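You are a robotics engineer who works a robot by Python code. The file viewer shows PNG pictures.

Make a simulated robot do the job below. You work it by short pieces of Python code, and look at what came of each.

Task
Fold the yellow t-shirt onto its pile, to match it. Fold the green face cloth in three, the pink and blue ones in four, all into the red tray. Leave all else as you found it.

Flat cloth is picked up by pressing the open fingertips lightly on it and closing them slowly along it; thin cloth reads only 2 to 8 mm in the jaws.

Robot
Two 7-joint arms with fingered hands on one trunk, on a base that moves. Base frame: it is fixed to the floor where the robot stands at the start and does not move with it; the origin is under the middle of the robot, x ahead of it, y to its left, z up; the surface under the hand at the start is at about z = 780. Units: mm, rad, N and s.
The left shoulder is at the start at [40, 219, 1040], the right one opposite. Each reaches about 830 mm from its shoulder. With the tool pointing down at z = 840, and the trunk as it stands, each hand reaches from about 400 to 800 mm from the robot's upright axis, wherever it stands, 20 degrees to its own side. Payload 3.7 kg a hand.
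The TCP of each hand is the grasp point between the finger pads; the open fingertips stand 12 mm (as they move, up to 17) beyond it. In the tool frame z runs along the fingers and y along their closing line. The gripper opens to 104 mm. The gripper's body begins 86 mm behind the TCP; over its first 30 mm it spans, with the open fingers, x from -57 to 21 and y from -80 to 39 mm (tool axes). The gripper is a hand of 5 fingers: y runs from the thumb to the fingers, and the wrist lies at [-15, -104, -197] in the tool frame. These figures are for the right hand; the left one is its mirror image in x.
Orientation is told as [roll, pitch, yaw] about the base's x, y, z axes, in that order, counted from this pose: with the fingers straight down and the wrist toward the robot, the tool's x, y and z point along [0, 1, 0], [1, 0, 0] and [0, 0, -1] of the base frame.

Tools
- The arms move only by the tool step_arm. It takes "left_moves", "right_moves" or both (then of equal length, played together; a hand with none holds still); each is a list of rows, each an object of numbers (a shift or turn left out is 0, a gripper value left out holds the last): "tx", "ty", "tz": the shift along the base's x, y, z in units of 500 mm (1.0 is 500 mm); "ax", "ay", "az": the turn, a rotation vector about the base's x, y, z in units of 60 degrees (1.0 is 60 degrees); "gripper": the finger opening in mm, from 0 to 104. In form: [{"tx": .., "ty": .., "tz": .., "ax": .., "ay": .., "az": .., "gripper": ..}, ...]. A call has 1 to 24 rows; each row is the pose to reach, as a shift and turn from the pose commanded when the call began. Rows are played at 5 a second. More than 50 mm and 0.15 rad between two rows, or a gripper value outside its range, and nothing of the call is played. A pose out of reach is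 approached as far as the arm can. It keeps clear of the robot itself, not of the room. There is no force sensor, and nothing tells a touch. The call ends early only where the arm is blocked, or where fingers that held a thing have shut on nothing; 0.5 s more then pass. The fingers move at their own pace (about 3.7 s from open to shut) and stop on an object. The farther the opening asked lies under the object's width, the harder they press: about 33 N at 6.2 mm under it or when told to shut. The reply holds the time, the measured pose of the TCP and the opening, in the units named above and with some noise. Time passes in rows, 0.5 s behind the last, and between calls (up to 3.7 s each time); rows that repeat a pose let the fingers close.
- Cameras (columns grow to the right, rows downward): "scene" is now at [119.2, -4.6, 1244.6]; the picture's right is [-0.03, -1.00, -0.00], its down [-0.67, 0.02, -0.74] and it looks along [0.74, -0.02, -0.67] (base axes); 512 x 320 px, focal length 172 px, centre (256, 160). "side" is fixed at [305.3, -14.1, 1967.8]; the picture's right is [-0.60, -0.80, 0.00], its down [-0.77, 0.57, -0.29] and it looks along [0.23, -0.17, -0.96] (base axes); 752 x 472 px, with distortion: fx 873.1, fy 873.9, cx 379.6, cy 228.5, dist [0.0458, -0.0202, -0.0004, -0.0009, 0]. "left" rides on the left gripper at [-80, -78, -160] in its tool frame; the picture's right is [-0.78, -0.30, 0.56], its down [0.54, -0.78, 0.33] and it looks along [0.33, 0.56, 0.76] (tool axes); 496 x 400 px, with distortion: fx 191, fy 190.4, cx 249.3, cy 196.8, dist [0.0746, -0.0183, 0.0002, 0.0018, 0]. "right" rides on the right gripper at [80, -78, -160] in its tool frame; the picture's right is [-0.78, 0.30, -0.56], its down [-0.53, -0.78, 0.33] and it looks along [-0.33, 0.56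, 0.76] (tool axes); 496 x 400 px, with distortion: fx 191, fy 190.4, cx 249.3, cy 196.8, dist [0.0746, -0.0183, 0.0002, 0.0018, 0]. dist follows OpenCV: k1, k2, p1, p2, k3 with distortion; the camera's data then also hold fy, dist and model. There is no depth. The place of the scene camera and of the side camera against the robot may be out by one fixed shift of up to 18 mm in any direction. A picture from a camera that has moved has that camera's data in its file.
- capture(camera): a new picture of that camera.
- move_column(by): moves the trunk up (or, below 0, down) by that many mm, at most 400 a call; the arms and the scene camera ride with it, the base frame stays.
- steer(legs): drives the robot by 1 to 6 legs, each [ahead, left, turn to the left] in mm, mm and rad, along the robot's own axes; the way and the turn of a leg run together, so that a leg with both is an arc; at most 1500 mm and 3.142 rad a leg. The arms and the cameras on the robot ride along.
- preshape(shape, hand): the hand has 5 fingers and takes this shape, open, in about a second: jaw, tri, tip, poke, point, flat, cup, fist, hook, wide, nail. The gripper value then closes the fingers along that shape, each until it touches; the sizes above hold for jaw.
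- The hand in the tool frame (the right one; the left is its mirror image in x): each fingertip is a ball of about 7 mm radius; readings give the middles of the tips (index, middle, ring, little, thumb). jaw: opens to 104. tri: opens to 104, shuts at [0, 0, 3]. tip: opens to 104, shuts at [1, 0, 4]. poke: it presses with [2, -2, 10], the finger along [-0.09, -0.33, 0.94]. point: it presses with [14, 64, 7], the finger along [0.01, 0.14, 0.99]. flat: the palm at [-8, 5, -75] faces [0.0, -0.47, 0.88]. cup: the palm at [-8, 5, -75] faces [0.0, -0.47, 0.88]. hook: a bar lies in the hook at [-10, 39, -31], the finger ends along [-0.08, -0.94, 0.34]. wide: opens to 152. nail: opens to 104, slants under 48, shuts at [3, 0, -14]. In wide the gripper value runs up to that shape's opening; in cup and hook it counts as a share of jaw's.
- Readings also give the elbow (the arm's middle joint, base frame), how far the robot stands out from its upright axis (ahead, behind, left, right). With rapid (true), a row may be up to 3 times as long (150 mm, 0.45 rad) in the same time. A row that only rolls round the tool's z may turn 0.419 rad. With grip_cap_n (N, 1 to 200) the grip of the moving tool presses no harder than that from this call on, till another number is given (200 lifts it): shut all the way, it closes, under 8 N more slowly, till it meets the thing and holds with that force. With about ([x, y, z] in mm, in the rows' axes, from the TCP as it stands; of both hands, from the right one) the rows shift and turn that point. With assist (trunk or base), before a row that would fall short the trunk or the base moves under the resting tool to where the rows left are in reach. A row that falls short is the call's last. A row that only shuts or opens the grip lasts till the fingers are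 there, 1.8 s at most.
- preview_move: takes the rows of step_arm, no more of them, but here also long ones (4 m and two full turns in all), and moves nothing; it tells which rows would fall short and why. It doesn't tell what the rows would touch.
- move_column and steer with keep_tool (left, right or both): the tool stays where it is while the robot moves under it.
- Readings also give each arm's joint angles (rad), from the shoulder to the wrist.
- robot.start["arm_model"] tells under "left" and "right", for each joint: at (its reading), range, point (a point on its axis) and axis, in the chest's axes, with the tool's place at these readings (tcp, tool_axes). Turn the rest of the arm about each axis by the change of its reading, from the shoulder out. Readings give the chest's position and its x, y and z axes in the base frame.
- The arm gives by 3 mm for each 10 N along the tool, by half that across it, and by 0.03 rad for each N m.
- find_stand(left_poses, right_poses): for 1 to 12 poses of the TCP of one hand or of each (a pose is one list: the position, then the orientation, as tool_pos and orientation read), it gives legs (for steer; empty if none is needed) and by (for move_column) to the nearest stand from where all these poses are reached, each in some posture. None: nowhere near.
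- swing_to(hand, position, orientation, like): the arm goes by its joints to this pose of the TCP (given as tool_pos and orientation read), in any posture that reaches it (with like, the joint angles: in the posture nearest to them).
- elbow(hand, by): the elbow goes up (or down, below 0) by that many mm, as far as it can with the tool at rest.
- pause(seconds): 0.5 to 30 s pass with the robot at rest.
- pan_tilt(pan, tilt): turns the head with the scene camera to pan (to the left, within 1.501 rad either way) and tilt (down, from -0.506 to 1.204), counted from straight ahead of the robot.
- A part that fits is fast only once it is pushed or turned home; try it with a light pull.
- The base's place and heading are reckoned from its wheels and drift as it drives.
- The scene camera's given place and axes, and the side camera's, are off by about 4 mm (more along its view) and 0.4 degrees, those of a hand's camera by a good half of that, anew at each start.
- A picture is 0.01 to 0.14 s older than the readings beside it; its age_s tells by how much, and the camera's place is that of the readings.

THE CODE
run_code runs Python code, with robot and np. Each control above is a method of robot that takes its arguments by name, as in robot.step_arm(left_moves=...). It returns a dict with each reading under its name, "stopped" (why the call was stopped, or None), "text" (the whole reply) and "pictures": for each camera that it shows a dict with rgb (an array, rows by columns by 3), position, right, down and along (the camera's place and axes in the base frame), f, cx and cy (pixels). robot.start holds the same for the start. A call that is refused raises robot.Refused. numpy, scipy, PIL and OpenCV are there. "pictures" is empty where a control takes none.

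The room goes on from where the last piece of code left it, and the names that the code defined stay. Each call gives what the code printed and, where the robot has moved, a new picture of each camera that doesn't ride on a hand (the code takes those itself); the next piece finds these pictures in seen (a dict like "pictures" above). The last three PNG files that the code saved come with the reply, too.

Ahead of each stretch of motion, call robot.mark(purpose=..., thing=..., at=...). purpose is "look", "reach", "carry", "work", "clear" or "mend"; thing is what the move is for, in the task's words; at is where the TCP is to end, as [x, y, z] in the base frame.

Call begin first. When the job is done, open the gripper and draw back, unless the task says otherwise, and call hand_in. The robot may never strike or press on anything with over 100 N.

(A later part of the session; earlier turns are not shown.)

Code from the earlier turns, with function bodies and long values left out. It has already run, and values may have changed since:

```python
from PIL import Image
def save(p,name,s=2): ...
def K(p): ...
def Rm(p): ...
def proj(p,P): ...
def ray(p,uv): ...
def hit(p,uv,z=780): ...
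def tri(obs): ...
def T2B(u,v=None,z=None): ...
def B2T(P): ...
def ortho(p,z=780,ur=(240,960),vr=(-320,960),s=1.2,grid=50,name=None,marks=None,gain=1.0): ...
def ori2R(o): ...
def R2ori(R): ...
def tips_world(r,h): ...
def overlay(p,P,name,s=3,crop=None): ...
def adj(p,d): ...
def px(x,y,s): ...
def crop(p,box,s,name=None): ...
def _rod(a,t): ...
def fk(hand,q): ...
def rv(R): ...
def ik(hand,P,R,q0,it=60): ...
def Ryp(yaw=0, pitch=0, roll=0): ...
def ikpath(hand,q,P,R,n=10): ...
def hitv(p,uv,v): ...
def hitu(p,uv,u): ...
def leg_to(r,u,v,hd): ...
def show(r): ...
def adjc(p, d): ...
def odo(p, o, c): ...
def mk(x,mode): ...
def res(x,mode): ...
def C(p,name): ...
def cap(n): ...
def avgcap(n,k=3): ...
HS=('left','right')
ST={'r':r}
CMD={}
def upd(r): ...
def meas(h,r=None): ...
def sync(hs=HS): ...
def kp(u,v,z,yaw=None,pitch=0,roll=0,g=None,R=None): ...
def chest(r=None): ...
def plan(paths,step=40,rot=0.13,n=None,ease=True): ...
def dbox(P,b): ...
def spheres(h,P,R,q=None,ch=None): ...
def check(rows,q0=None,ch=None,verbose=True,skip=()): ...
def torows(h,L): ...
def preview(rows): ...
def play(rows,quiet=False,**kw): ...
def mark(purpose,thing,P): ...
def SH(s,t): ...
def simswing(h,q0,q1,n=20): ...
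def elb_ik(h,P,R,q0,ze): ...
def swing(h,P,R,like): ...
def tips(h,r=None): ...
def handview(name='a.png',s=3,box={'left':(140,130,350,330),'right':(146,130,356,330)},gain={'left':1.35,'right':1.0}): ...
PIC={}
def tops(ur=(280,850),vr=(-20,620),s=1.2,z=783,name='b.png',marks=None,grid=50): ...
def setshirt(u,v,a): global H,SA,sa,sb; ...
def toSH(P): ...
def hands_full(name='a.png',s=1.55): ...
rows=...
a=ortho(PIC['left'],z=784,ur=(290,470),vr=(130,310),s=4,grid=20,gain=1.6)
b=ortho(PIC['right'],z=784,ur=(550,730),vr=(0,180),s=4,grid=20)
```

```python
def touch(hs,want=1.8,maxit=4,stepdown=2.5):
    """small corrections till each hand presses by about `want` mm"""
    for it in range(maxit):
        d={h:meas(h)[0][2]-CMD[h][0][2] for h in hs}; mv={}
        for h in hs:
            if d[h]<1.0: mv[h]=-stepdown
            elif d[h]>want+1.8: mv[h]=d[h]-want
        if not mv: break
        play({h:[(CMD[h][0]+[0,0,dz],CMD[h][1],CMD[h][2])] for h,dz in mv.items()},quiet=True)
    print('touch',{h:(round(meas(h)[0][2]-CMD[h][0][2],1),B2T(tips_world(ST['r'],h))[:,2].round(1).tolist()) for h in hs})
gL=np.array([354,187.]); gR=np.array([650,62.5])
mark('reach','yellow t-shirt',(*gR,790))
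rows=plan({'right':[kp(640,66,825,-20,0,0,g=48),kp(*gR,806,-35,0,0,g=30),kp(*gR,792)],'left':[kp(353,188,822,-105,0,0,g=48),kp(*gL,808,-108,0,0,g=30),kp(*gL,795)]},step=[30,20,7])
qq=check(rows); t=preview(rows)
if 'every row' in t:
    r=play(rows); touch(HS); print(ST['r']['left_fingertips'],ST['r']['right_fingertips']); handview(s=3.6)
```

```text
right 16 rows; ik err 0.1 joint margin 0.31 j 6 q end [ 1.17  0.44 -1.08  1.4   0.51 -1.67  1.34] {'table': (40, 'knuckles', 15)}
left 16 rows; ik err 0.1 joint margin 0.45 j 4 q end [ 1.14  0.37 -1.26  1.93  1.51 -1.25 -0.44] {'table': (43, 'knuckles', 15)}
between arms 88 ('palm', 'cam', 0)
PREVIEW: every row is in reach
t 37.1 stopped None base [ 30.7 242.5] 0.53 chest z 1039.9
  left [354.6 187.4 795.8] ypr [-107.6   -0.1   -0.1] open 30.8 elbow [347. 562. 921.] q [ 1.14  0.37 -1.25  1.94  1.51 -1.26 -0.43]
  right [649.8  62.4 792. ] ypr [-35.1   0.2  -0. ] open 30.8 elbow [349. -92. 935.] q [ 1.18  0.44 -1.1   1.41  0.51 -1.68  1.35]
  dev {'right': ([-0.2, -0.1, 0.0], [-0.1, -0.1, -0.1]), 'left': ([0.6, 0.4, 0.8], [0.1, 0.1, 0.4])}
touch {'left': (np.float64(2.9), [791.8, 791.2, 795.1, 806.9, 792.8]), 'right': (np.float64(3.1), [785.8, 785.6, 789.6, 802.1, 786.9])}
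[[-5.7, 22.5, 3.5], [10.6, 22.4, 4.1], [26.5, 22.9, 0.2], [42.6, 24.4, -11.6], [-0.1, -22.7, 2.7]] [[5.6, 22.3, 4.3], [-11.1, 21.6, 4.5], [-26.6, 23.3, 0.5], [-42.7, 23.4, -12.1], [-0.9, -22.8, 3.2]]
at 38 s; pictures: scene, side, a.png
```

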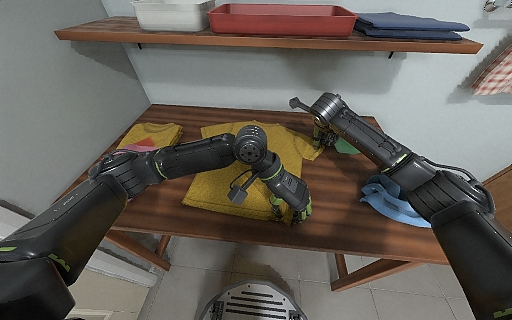

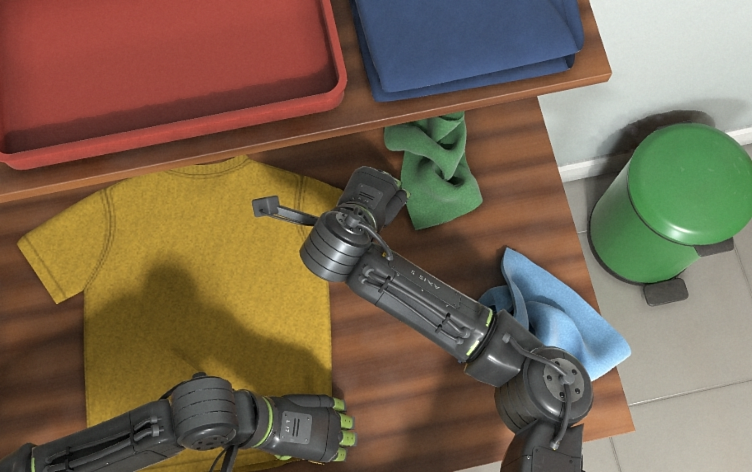

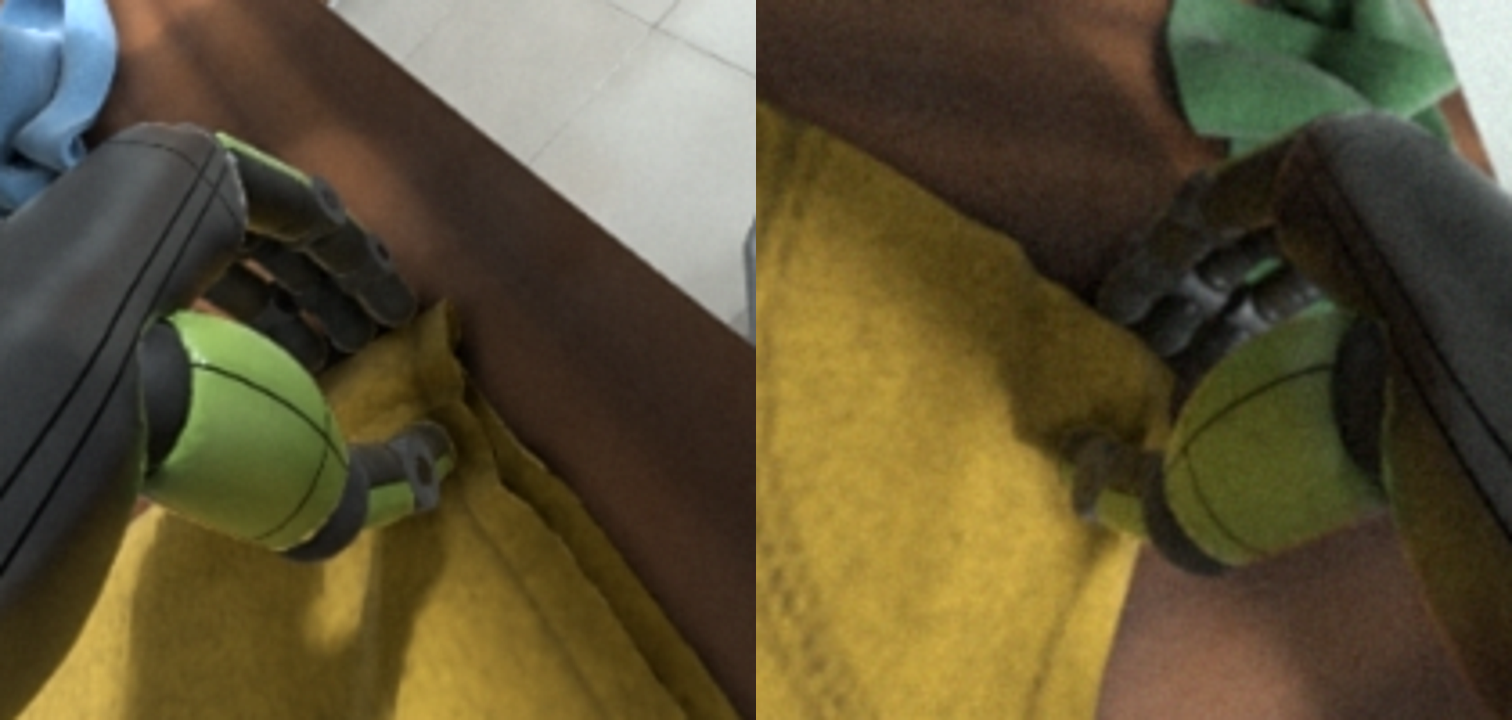

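```python
def close(shift,press=1.5,n=None,cap_n=12,gend=0.,hold=2,quiet=False):
    """shift: hand -> mm along the tool's y while closing (negative: toward the thumb)"""
    rows={}; N=n or int(np.ceil(max(CMD[h][2] for h in shift)/4.0))
    for h,s in shift.items():
        P,R,g=CMD[h]; y=R[:,1].copy(); y[2]=0; y/=np.linalg.norm(y); z=meas(h)[0][2]-press if press is not None else P[2]
        L=[]
        for k in range(1,N+1):
            f=k/N; Q=P+y*s*f; Q[2]=z; L.append((Q,R,g+(gend-g)*f))
        rows[h]=L+[L[-1]]*hold
    r=play(rows,grip_cap_n=cap_n,quiet=quiet)
    for h in shift: print(h,'opening',r[h+'_opening'],r[h+'_fingertips'])
    return r
mark('work','yellow t-shirt',(*gR,790))
r=close({'left':-2,'right':-13})
handview(s=3.6)
```

```text
t 41.0 stopped None base [ 30.7 242.5] 0.53 chest z 1039.8
  left [354.9 188.9 794.9] ypr [-107.6   -0.    -0.1] open 7.2 elbow [347. 563. 920.] q [ 1.14  0.38 -1.25  1.94  1.51 -1.25 -0.44]
  right [640.   69.6 788.2] ypr [-35.1   0.2  -0. ] open 12.5 elbow [346. -92. 930.] q [ 1.16  0.44 -1.1   1.45  0.5  -1.7   1.38]
  dev {'left': ([0.3, -0.0, 1.0], [0.0, 0.1, 0.4]), 'right': ([0.6, -0.4, -0.4], [-0.1, -0.1, -0.1])}
left opening 7.2 [[-5.4, 10.6, 3.7], [11.0, 8.3, 3.4], [26.9, 5.5, -0.1], [43.7, 7.5, -12.0], [-1.1, -5.3, 0.8]]
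right opening 12.5 [[4.9, 12.5, 3.6], [-11.4, 11.1, 3.5], [-26.8, 8.6, 1.6], [-43.0, 11.1, -12.5], [1.1, -3.0, -0.7]]
at 41 s; pictures: scene, side, a.png
```

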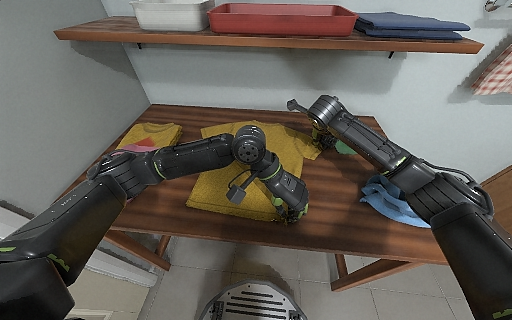

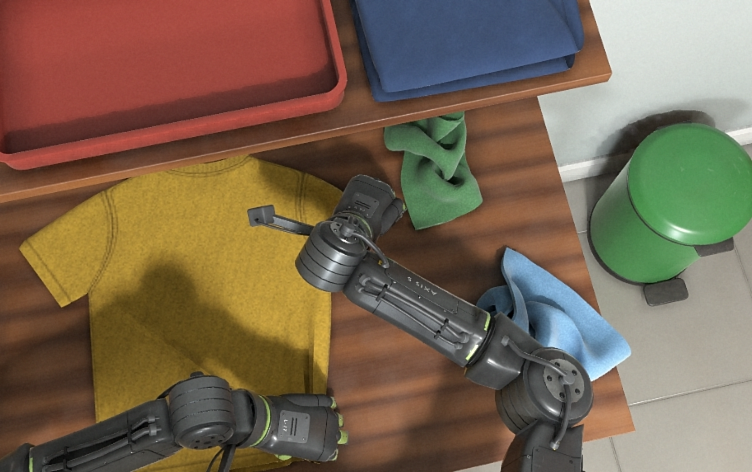

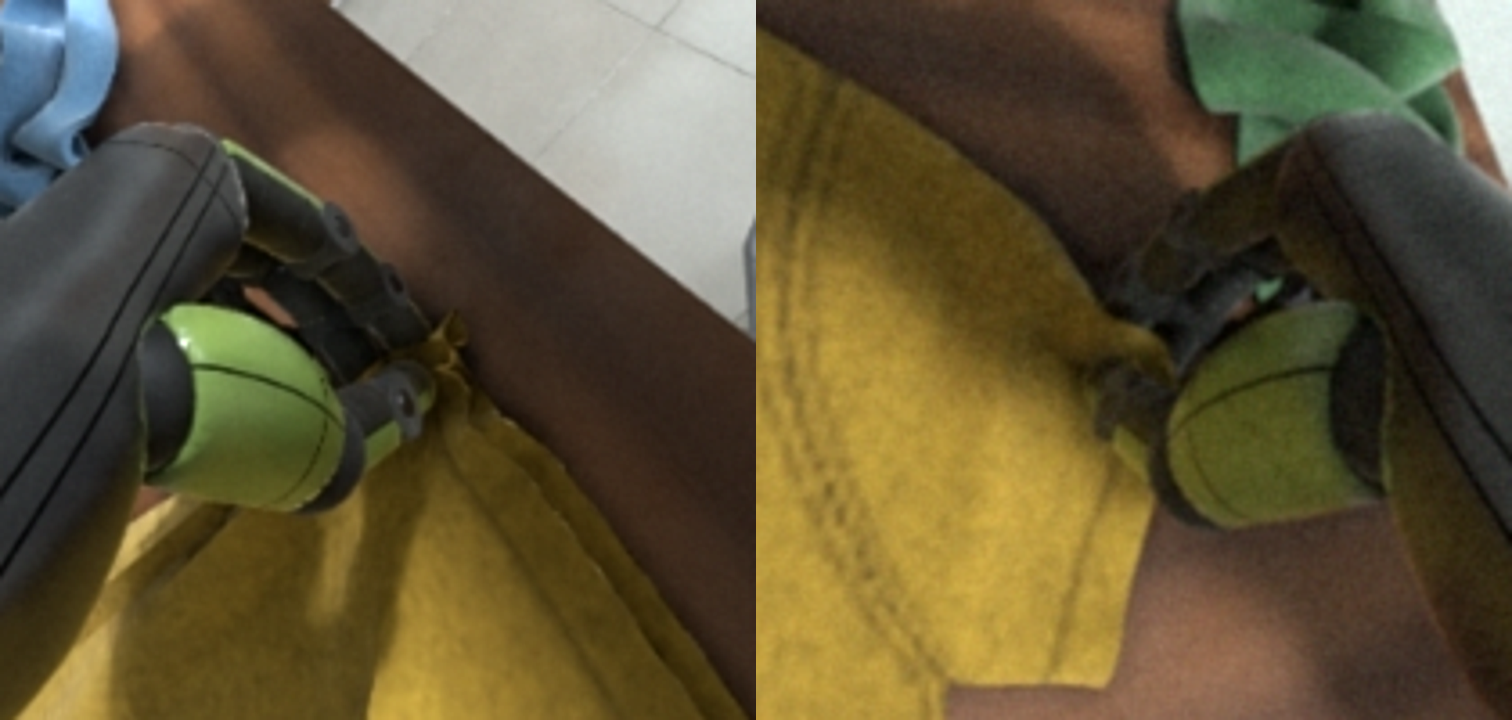

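```python
OUT=((0,166),(0,-166),(262,168),(262,-168),(338,261),(338,-261),(247,204),(247,-204),(451,53),(451,-53))
tops(marks=[SH(s,t) for s,t in OUT])
```

```text
at 41 s; pictures: b.png
```

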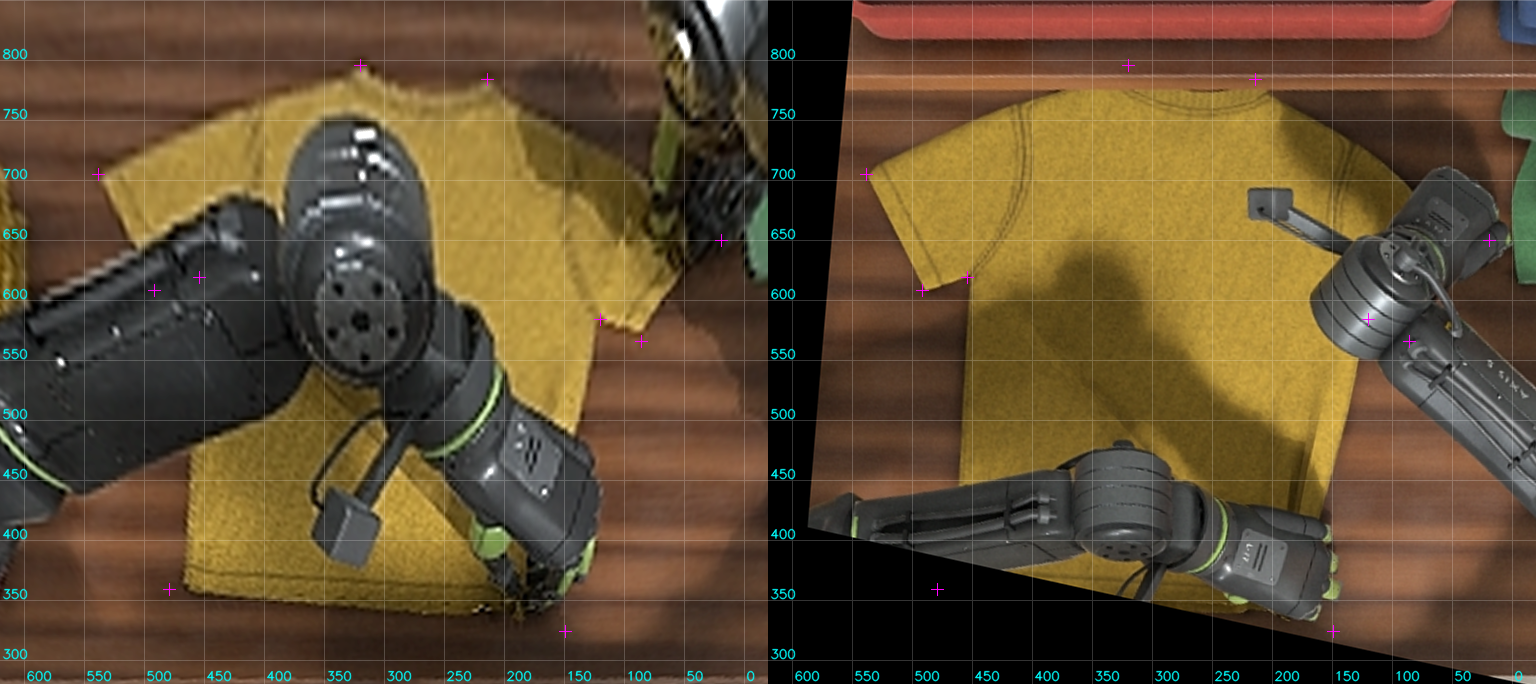

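```python
setshirt(343,301,-4.7)
print(toSH(CMD['right'][0]),toSH(CMD['left'][0]))
mark('work','yellow t-shirt',(*SH(315,18),806))
rows=plan({'right':[kp(*SH(315,-192),818,-30,3,-8),kp(*SH(315,-150),855,-20,8,-18),kp(*SH(315,-85),875,-8,12,-27)],
           'left':[kp(*SH(21,-111),804,-104,6,0),kp(*SH(21,-106),816,-99,15,0),kp(*SH(21,-94),826,-94,25,0)]},step=18)
check(rows); r=play(rows)
hands_full(); PIC['scene']=cap('scene'); crop(PIC['scene'],(140,90,400,250),5,'b.png');
```

```text
[ 314.29 -205.98] [  20.76 -110.77]
right 9 rows; ik err 0.0 joint margin 0.18 j 6 q end [ 1.42  0.07 -1.37  1.25  0.4  -1.8   1.  ] {}
left 9 rows; ik err 0.0 joint margin 0.39 j 4 q end [ 0.87  0.65 -1.04  2.12  1.57 -0.89 -0.49] {'table': (30, 'elbow', 8)}
between arms 39 ('wrist', 'wrist', 8)
t 44.0 stopped None base [ 30.7 242.5] 0.53 chest z 1039.7
  left [355.2 205.3 826. ] ypr [-93.9  24.9   0. ] open 3.0 elbow [276. 642. 877.] q [ 0.87  0.65 -1.04  2.13  1.56 -0.89 -0.48]
  right [650.4 190.  874.7] ypr [ -8.   12.1 -27.1] open 5.3 elbow [388.  25. 997.] q [ 1.42  0.06 -1.37  1.25  0.39 -1.8   1.  ]
  dev {'right': ([0.5, -0.5, -0.3], [-0.1, -0.1, -0.0]), 'left': ([-1.0, -0.3, 0.0], [0.1, -0.0, 0.1])}
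at 44 s; pictures: scene, side, a.png, b.png
```

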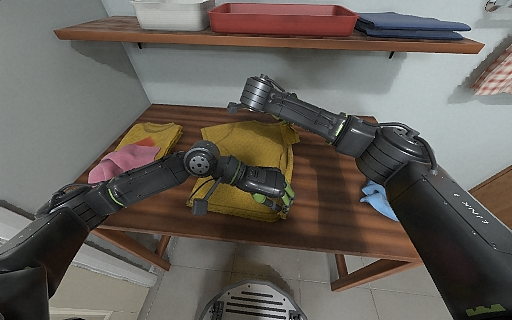

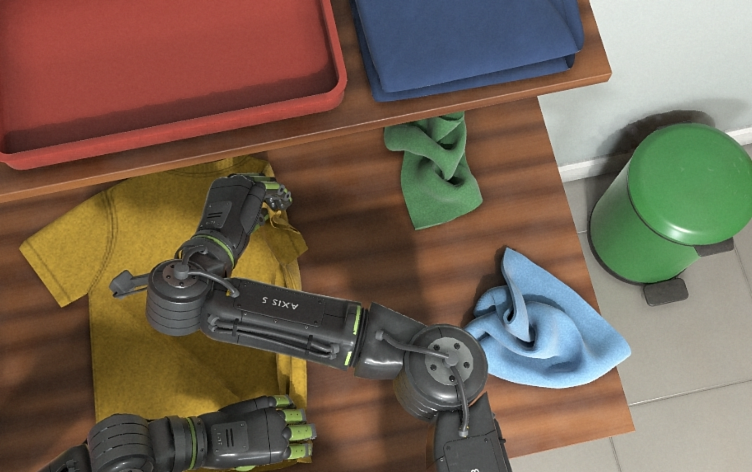

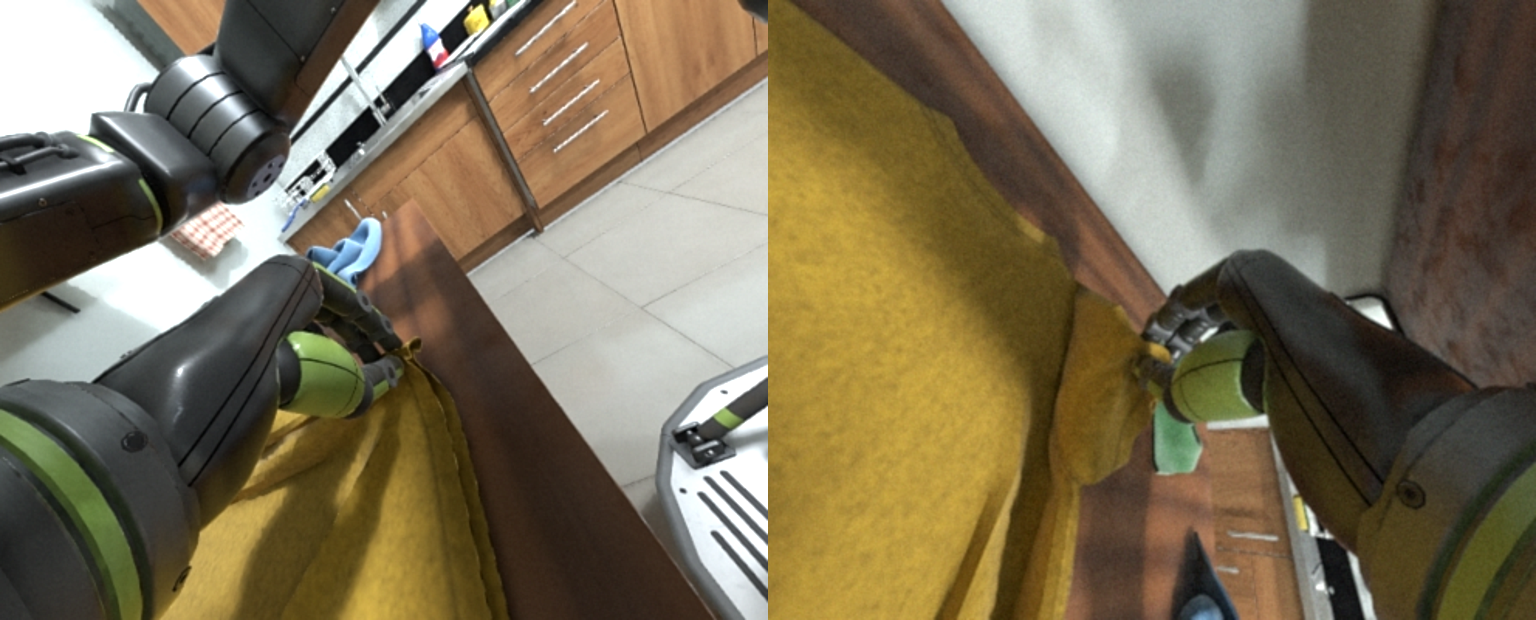

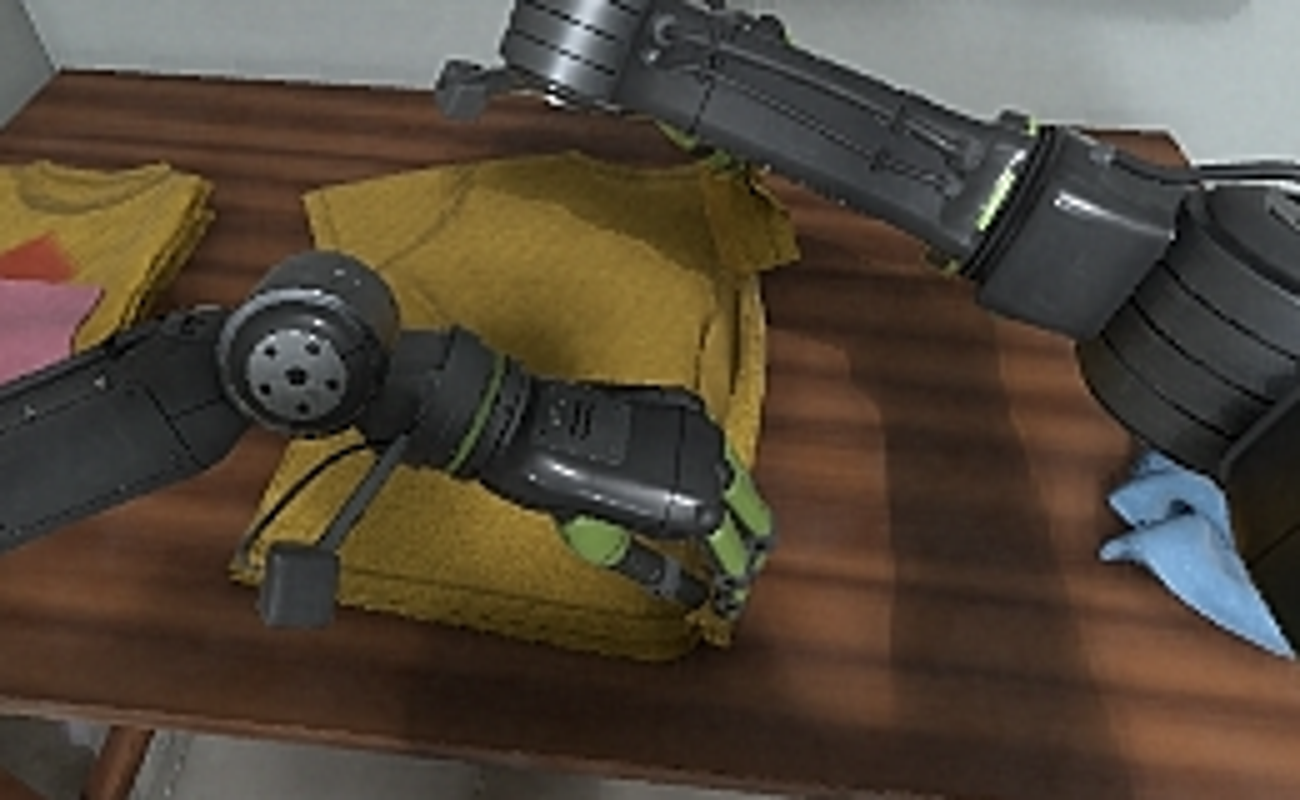

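```python
rows=plan({'right':[kp(*SH(320,-30),858,5,6,-25),kp(*SH(322,10),828,15,2,-25),kp(*SH(320,22),808,20,0,-25)],
           'left':[kp(*SH(18,-78),826,-86,28,0),kp(*SH(17,-64),818,-82,30,0),kp(*SH(18,-58),810,-80,30,0)]},step=18)
check(rows); t=preview(rows)
```

```text
right 8 rows; ik err 0.0 joint margin 0.26 j 6 q end [ 1.36 -0.11 -1.36  0.97  0.55 -1.38  0.6 ] {}
left 8 rows; ik err 0.2 joint margin 0.23 j 4 q end [ 0.67  0.84 -0.99  2.28  1.34 -0.66 -0.32] {'table': (28, 'elbow', 0)}
between arms 49 ('wrist', 'wrist', 0)
PREVIEW: every row is in reach
at 44 s; pictures: scene, side
```

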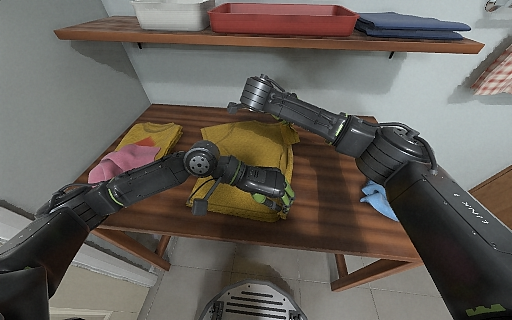

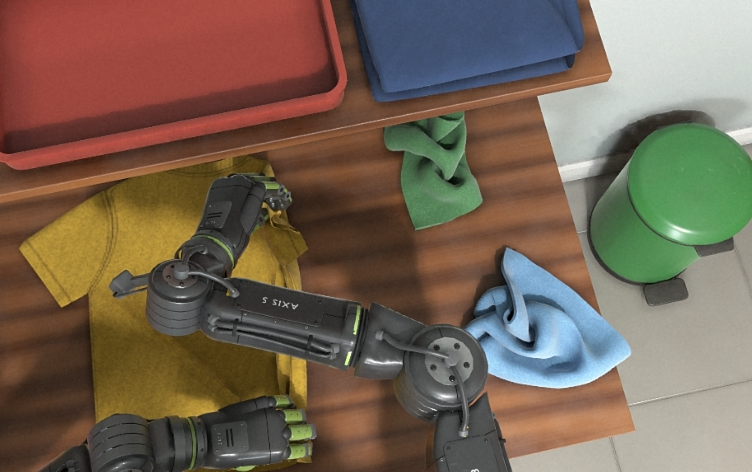

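```python
r=play(rows)
hands_full(); PIC['scene']=cap('scene'); crop(PIC['scene'],(140,90,400,250),5,'b.png');
```

```text
t 46.7 stopped None base [ 30.7 242.5] 0.53 chest z 1039.6
  left [356.1 241.6 810.1] ypr [-80.   30.2  -0.2] open 3.0 elbow [216. 690. 872.] q [ 0.67  0.84 -0.98  2.28  1.36 -0.66 -0.33]
  right [663.6 296.5 807.6] ypr [ 20.1  -0.  -24.8] open 5.3 elbow [384.  76. 998.] q [ 1.43 -0.09 -1.49  0.98  0.67 -1.34  0.67]
  dev {'right': ([-0.2, -0.2, -0.4], [0.2, 0.1, 0.1]), 'left': ([-0.1, -0.1, 0.1], [-0.2, 0.1, -0.1])}
at 47 s; pictures: scene, side, a.png, b.png
```

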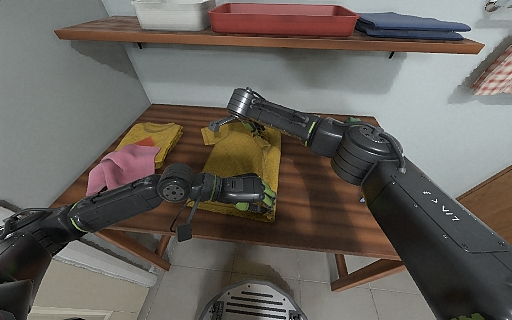

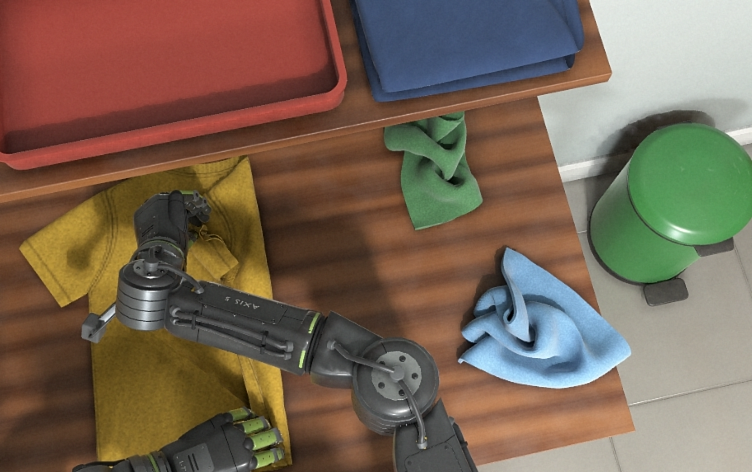

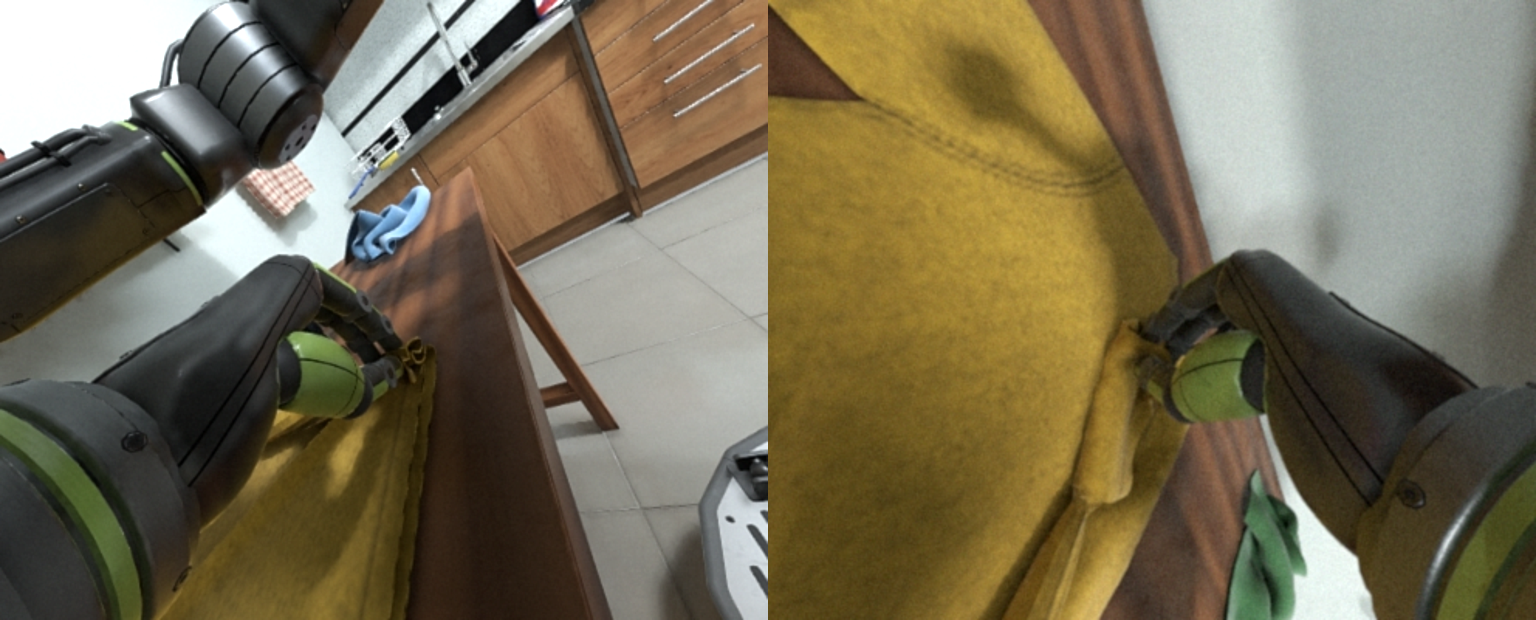

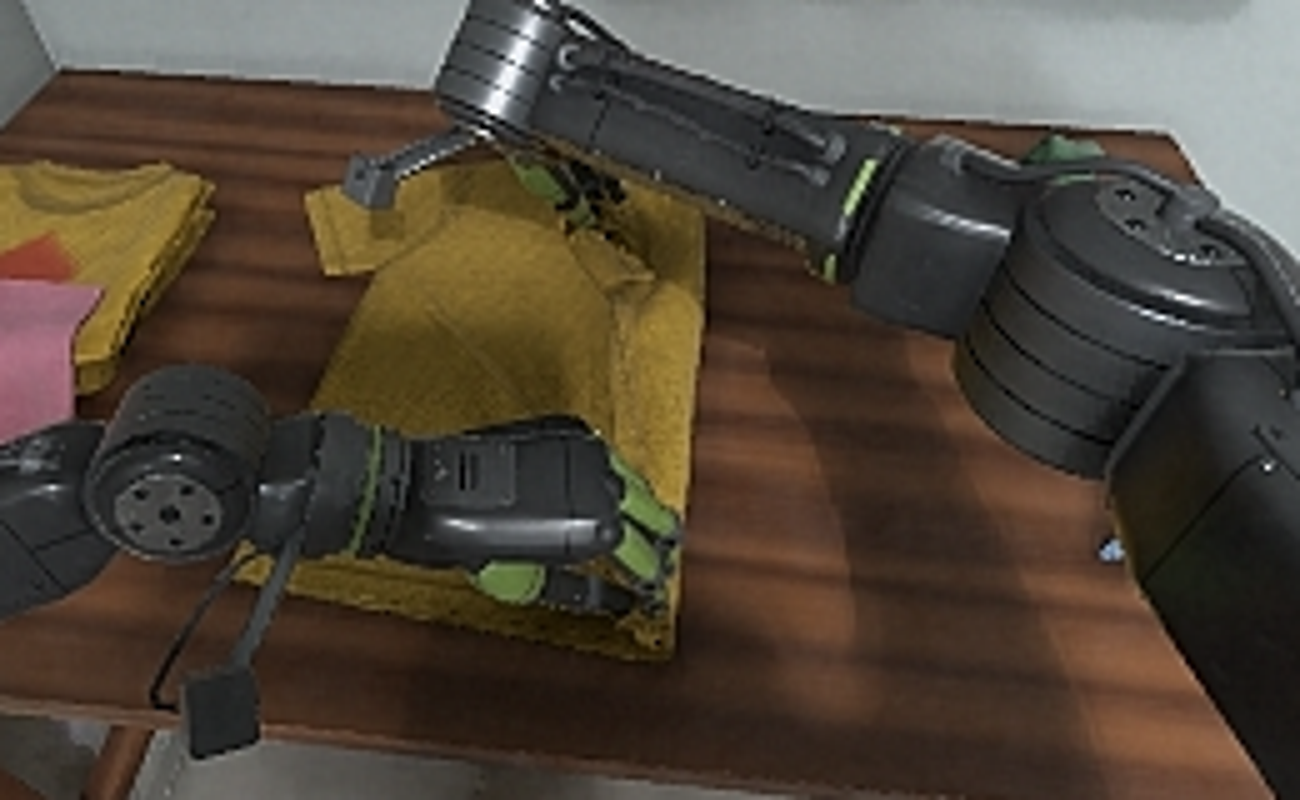

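```python
tops(ur=(300,820),vr=(120,580),s=1.65,marks=[SH(s,t) for s,t in OUT if t>0]+[SH(s,t) for s in range(0,440,60) for t in (-91,0,91)])
```

```text
at 47 s; pictures: b.png
```

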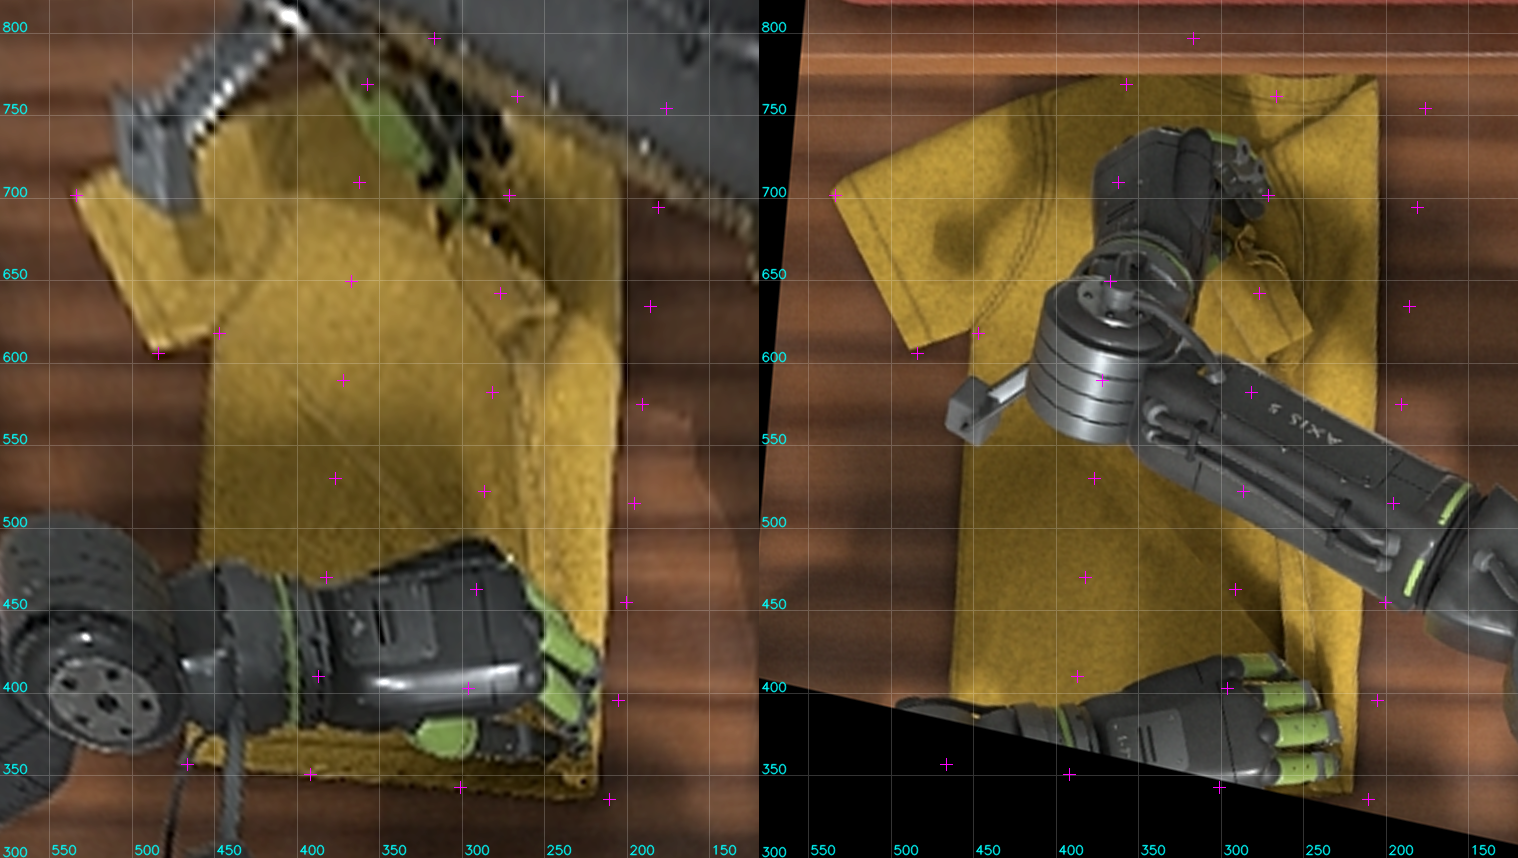

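```python
mark('mend','yellow t-shirt',(*SH(18,-55),830))
rows=plan({'left':[kp(*SH(18,-58),812,-80,26,0,g=18),kp(*SH(18,-56),826,-84,16,0,g=26),kp(*SH(20,-54),838,-90,6,0,g=26)]},step=14)
check(rows); r=play(rows)
PIC['left']=avgcap('left',3); PIC['scene']=avgcap('scene',3)
a=np.clip(crop(PIC['left'],(200,170,370,370),4.2)*1.7,0,255).astype(np.uint8); b=np.clip(crop(PIC['scene'],(215,135,300,235),8.4)*1.3,0,255).astype(np.uint8); Image.fromarray(np.hstack([a,b])).save('a.png')
ortho(PIC['left'],z=790,ur=(290,470),vr=(170,350),s=4,grid=20,gain=1.6,name='b.png');
```

```text
left 7 rows; ik err 0.0 joint margin 0.22 j 4 q end [ 1.07  0.62 -1.07  2.18  1.45 -1.21 -0.16] {'table': (40, 'elbow', 3)}
between arms 26 ('palm', 'forearm', 6)
t 48.6 stopped None base [ 30.7 242.5] 0.53 chest z 1039.6
  left [357.9 245.  839.1] ypr [-89.9   5.8  -0.1] open 26.2 elbow [309. 635. 921.] q [ 1.07  0.62 -1.06  2.19  1.45 -1.22 -0.15]
  right [663.7 296.2 807.6] ypr [ 20.1  -0.  -24.9] open 5.3 elbow [384.  76. 999.] q [ 1.43 -0.09 -1.5   0.98  0.67 -1.34  0.67]
  dev {'left': ([-0.6, -0.5, 1.1], [0.2, 0.1, 0.1])}
at 49 s; pictures: scene, side, a.png, b.png
```

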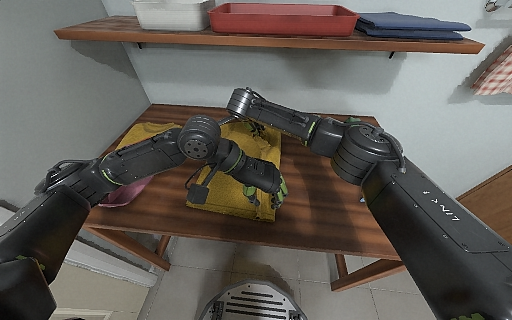

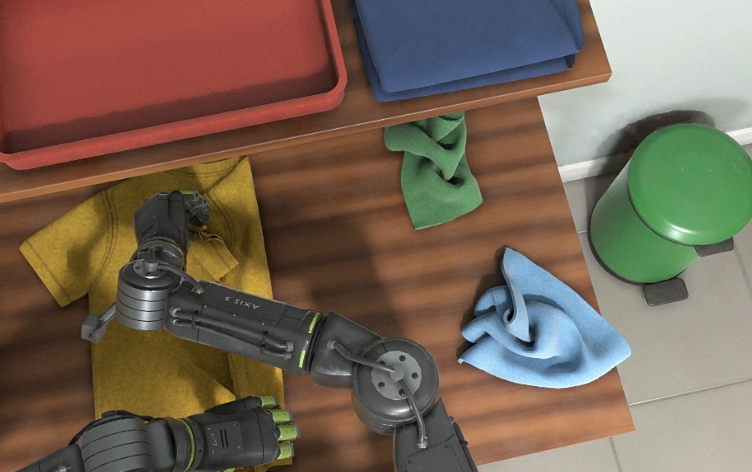

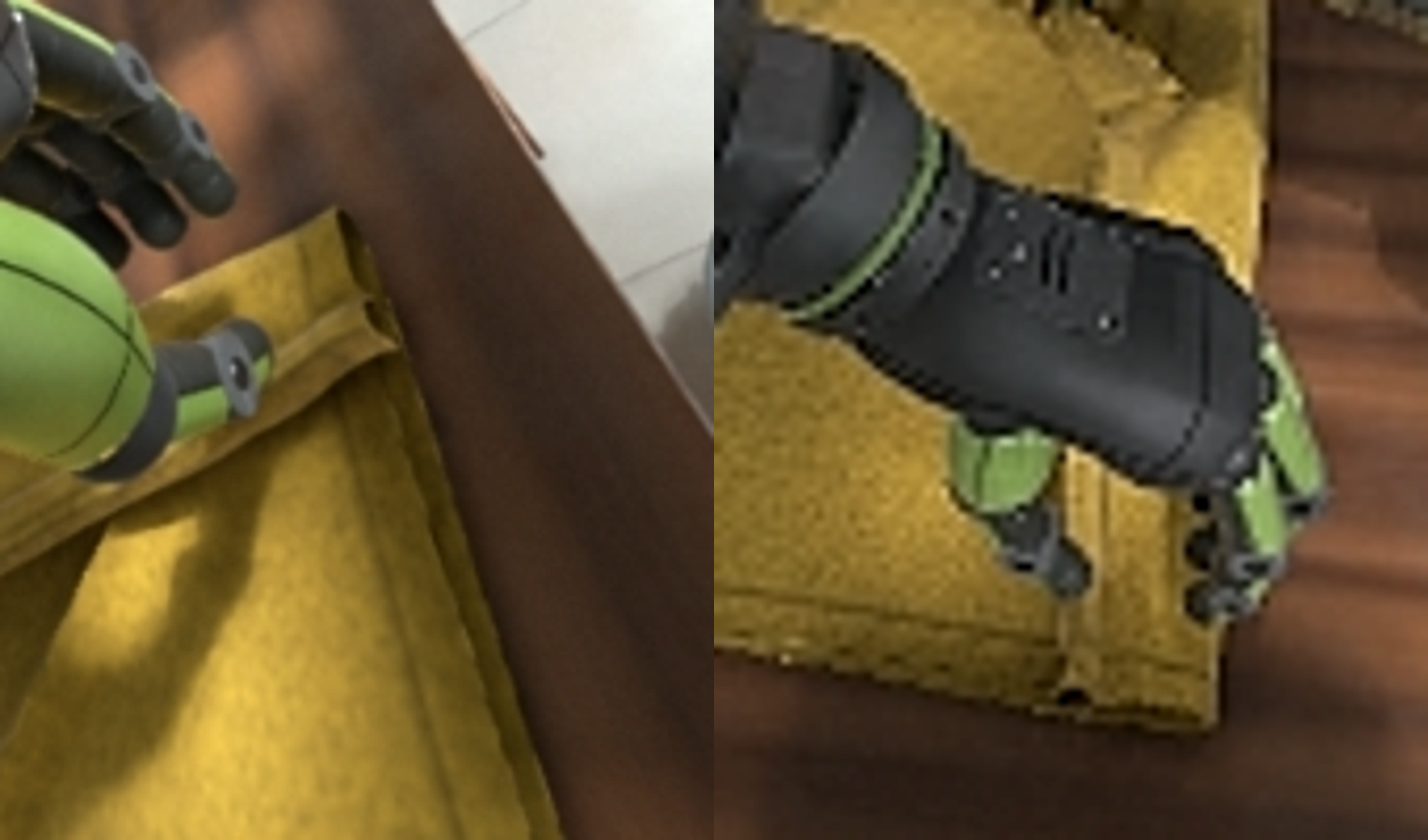

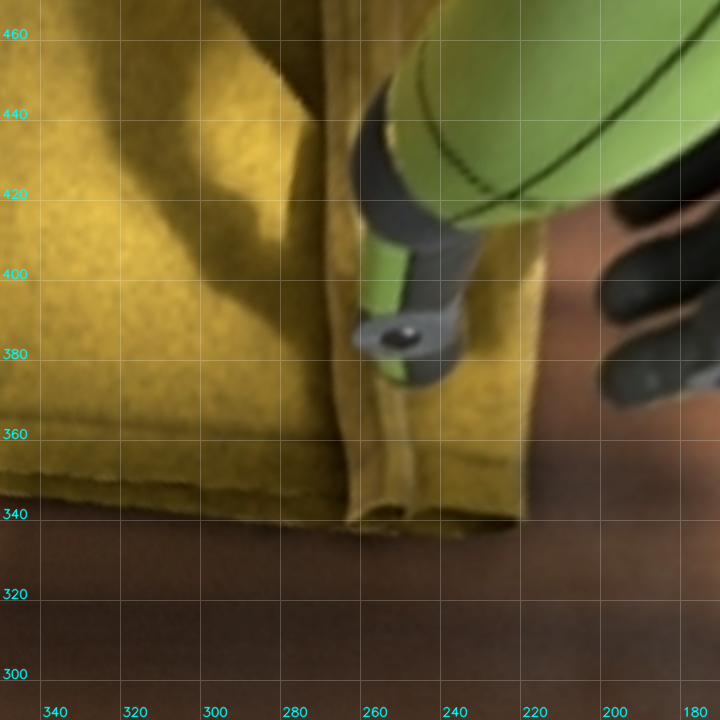

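```python
mark('mend','yellow t-shirt',(*SH(340,-100),890))
rows=plan({'right':[kp(*SH(326,0),840,14,8,-22),kp(*SH(334,-50),885,0,16,-18),kp(*SH(340,-80),905,-8,20,-15),kp(*SH(342,-108),888,-14,16,-12)],
           'left':[kp(370,300,865,-70,3,0,g=24),kp(420,400,885,-45,5,0,g=20),kp(490,480,890,-20,8,0,g=18),kp(540,520,885,-5,8,0,g=18)]},step=30)
check(rows); t=preview(rows)
if 'every row' in t:
    r=play(rows); hands_full()
    tops(ur=(300,820),vr=(120,580),s=1.65,marks=[SH(s,t) for s,t in OUT if t>0]+[SH(s,t) for s in range(0,440,60) for t in (-91,0,91)])
```

```text
right 13 rows; ik err 0.1 joint margin 0.35 j 2 q end [ 1.48  0.23 -1.4   1.36  0.5  -1.64  1.22] {}
left 13 rows; ik err 0.0 joint margin 0.15 j 4 q end [ 1.07  1.1  -0.86  2.05  0.95 -1.31  0.75] {'leftwall': (28, 'elbow', 9), 'handle': (-30, 'elbow', 9)}
between arms 32 ('knuckles', 'forearm', 0)
PREVIEW: every row is in reach
t 52.0 stopped None base [ 30.7 242.5] 0.53 chest z 1039.4
  left [540.3 519.9 884.8] ypr [-4.7  7.8 -0.3] open 16.7 elbow [211. 741. 976.] q [ 1.06  1.11 -0.86  2.05  0.96 -1.31  0.75]
  right [674.5 164.9 887.5] ypr [-14.1  16.2 -12.1] open 5.3 elbow [ 385.  -26. 1011.] q [ 1.47  0.23 -1.39  1.36  0.48 -1.65  1.22]
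  dev {'right': ([-0.5, -0.4, -0.5], [-0.1, -0.2, -0.1]), 'left': ([0.3, -0.1, -0.2], [-0.3, 0.2, 0.2])}
at 52 s; pictures: scene, side, a.png, b.png
```

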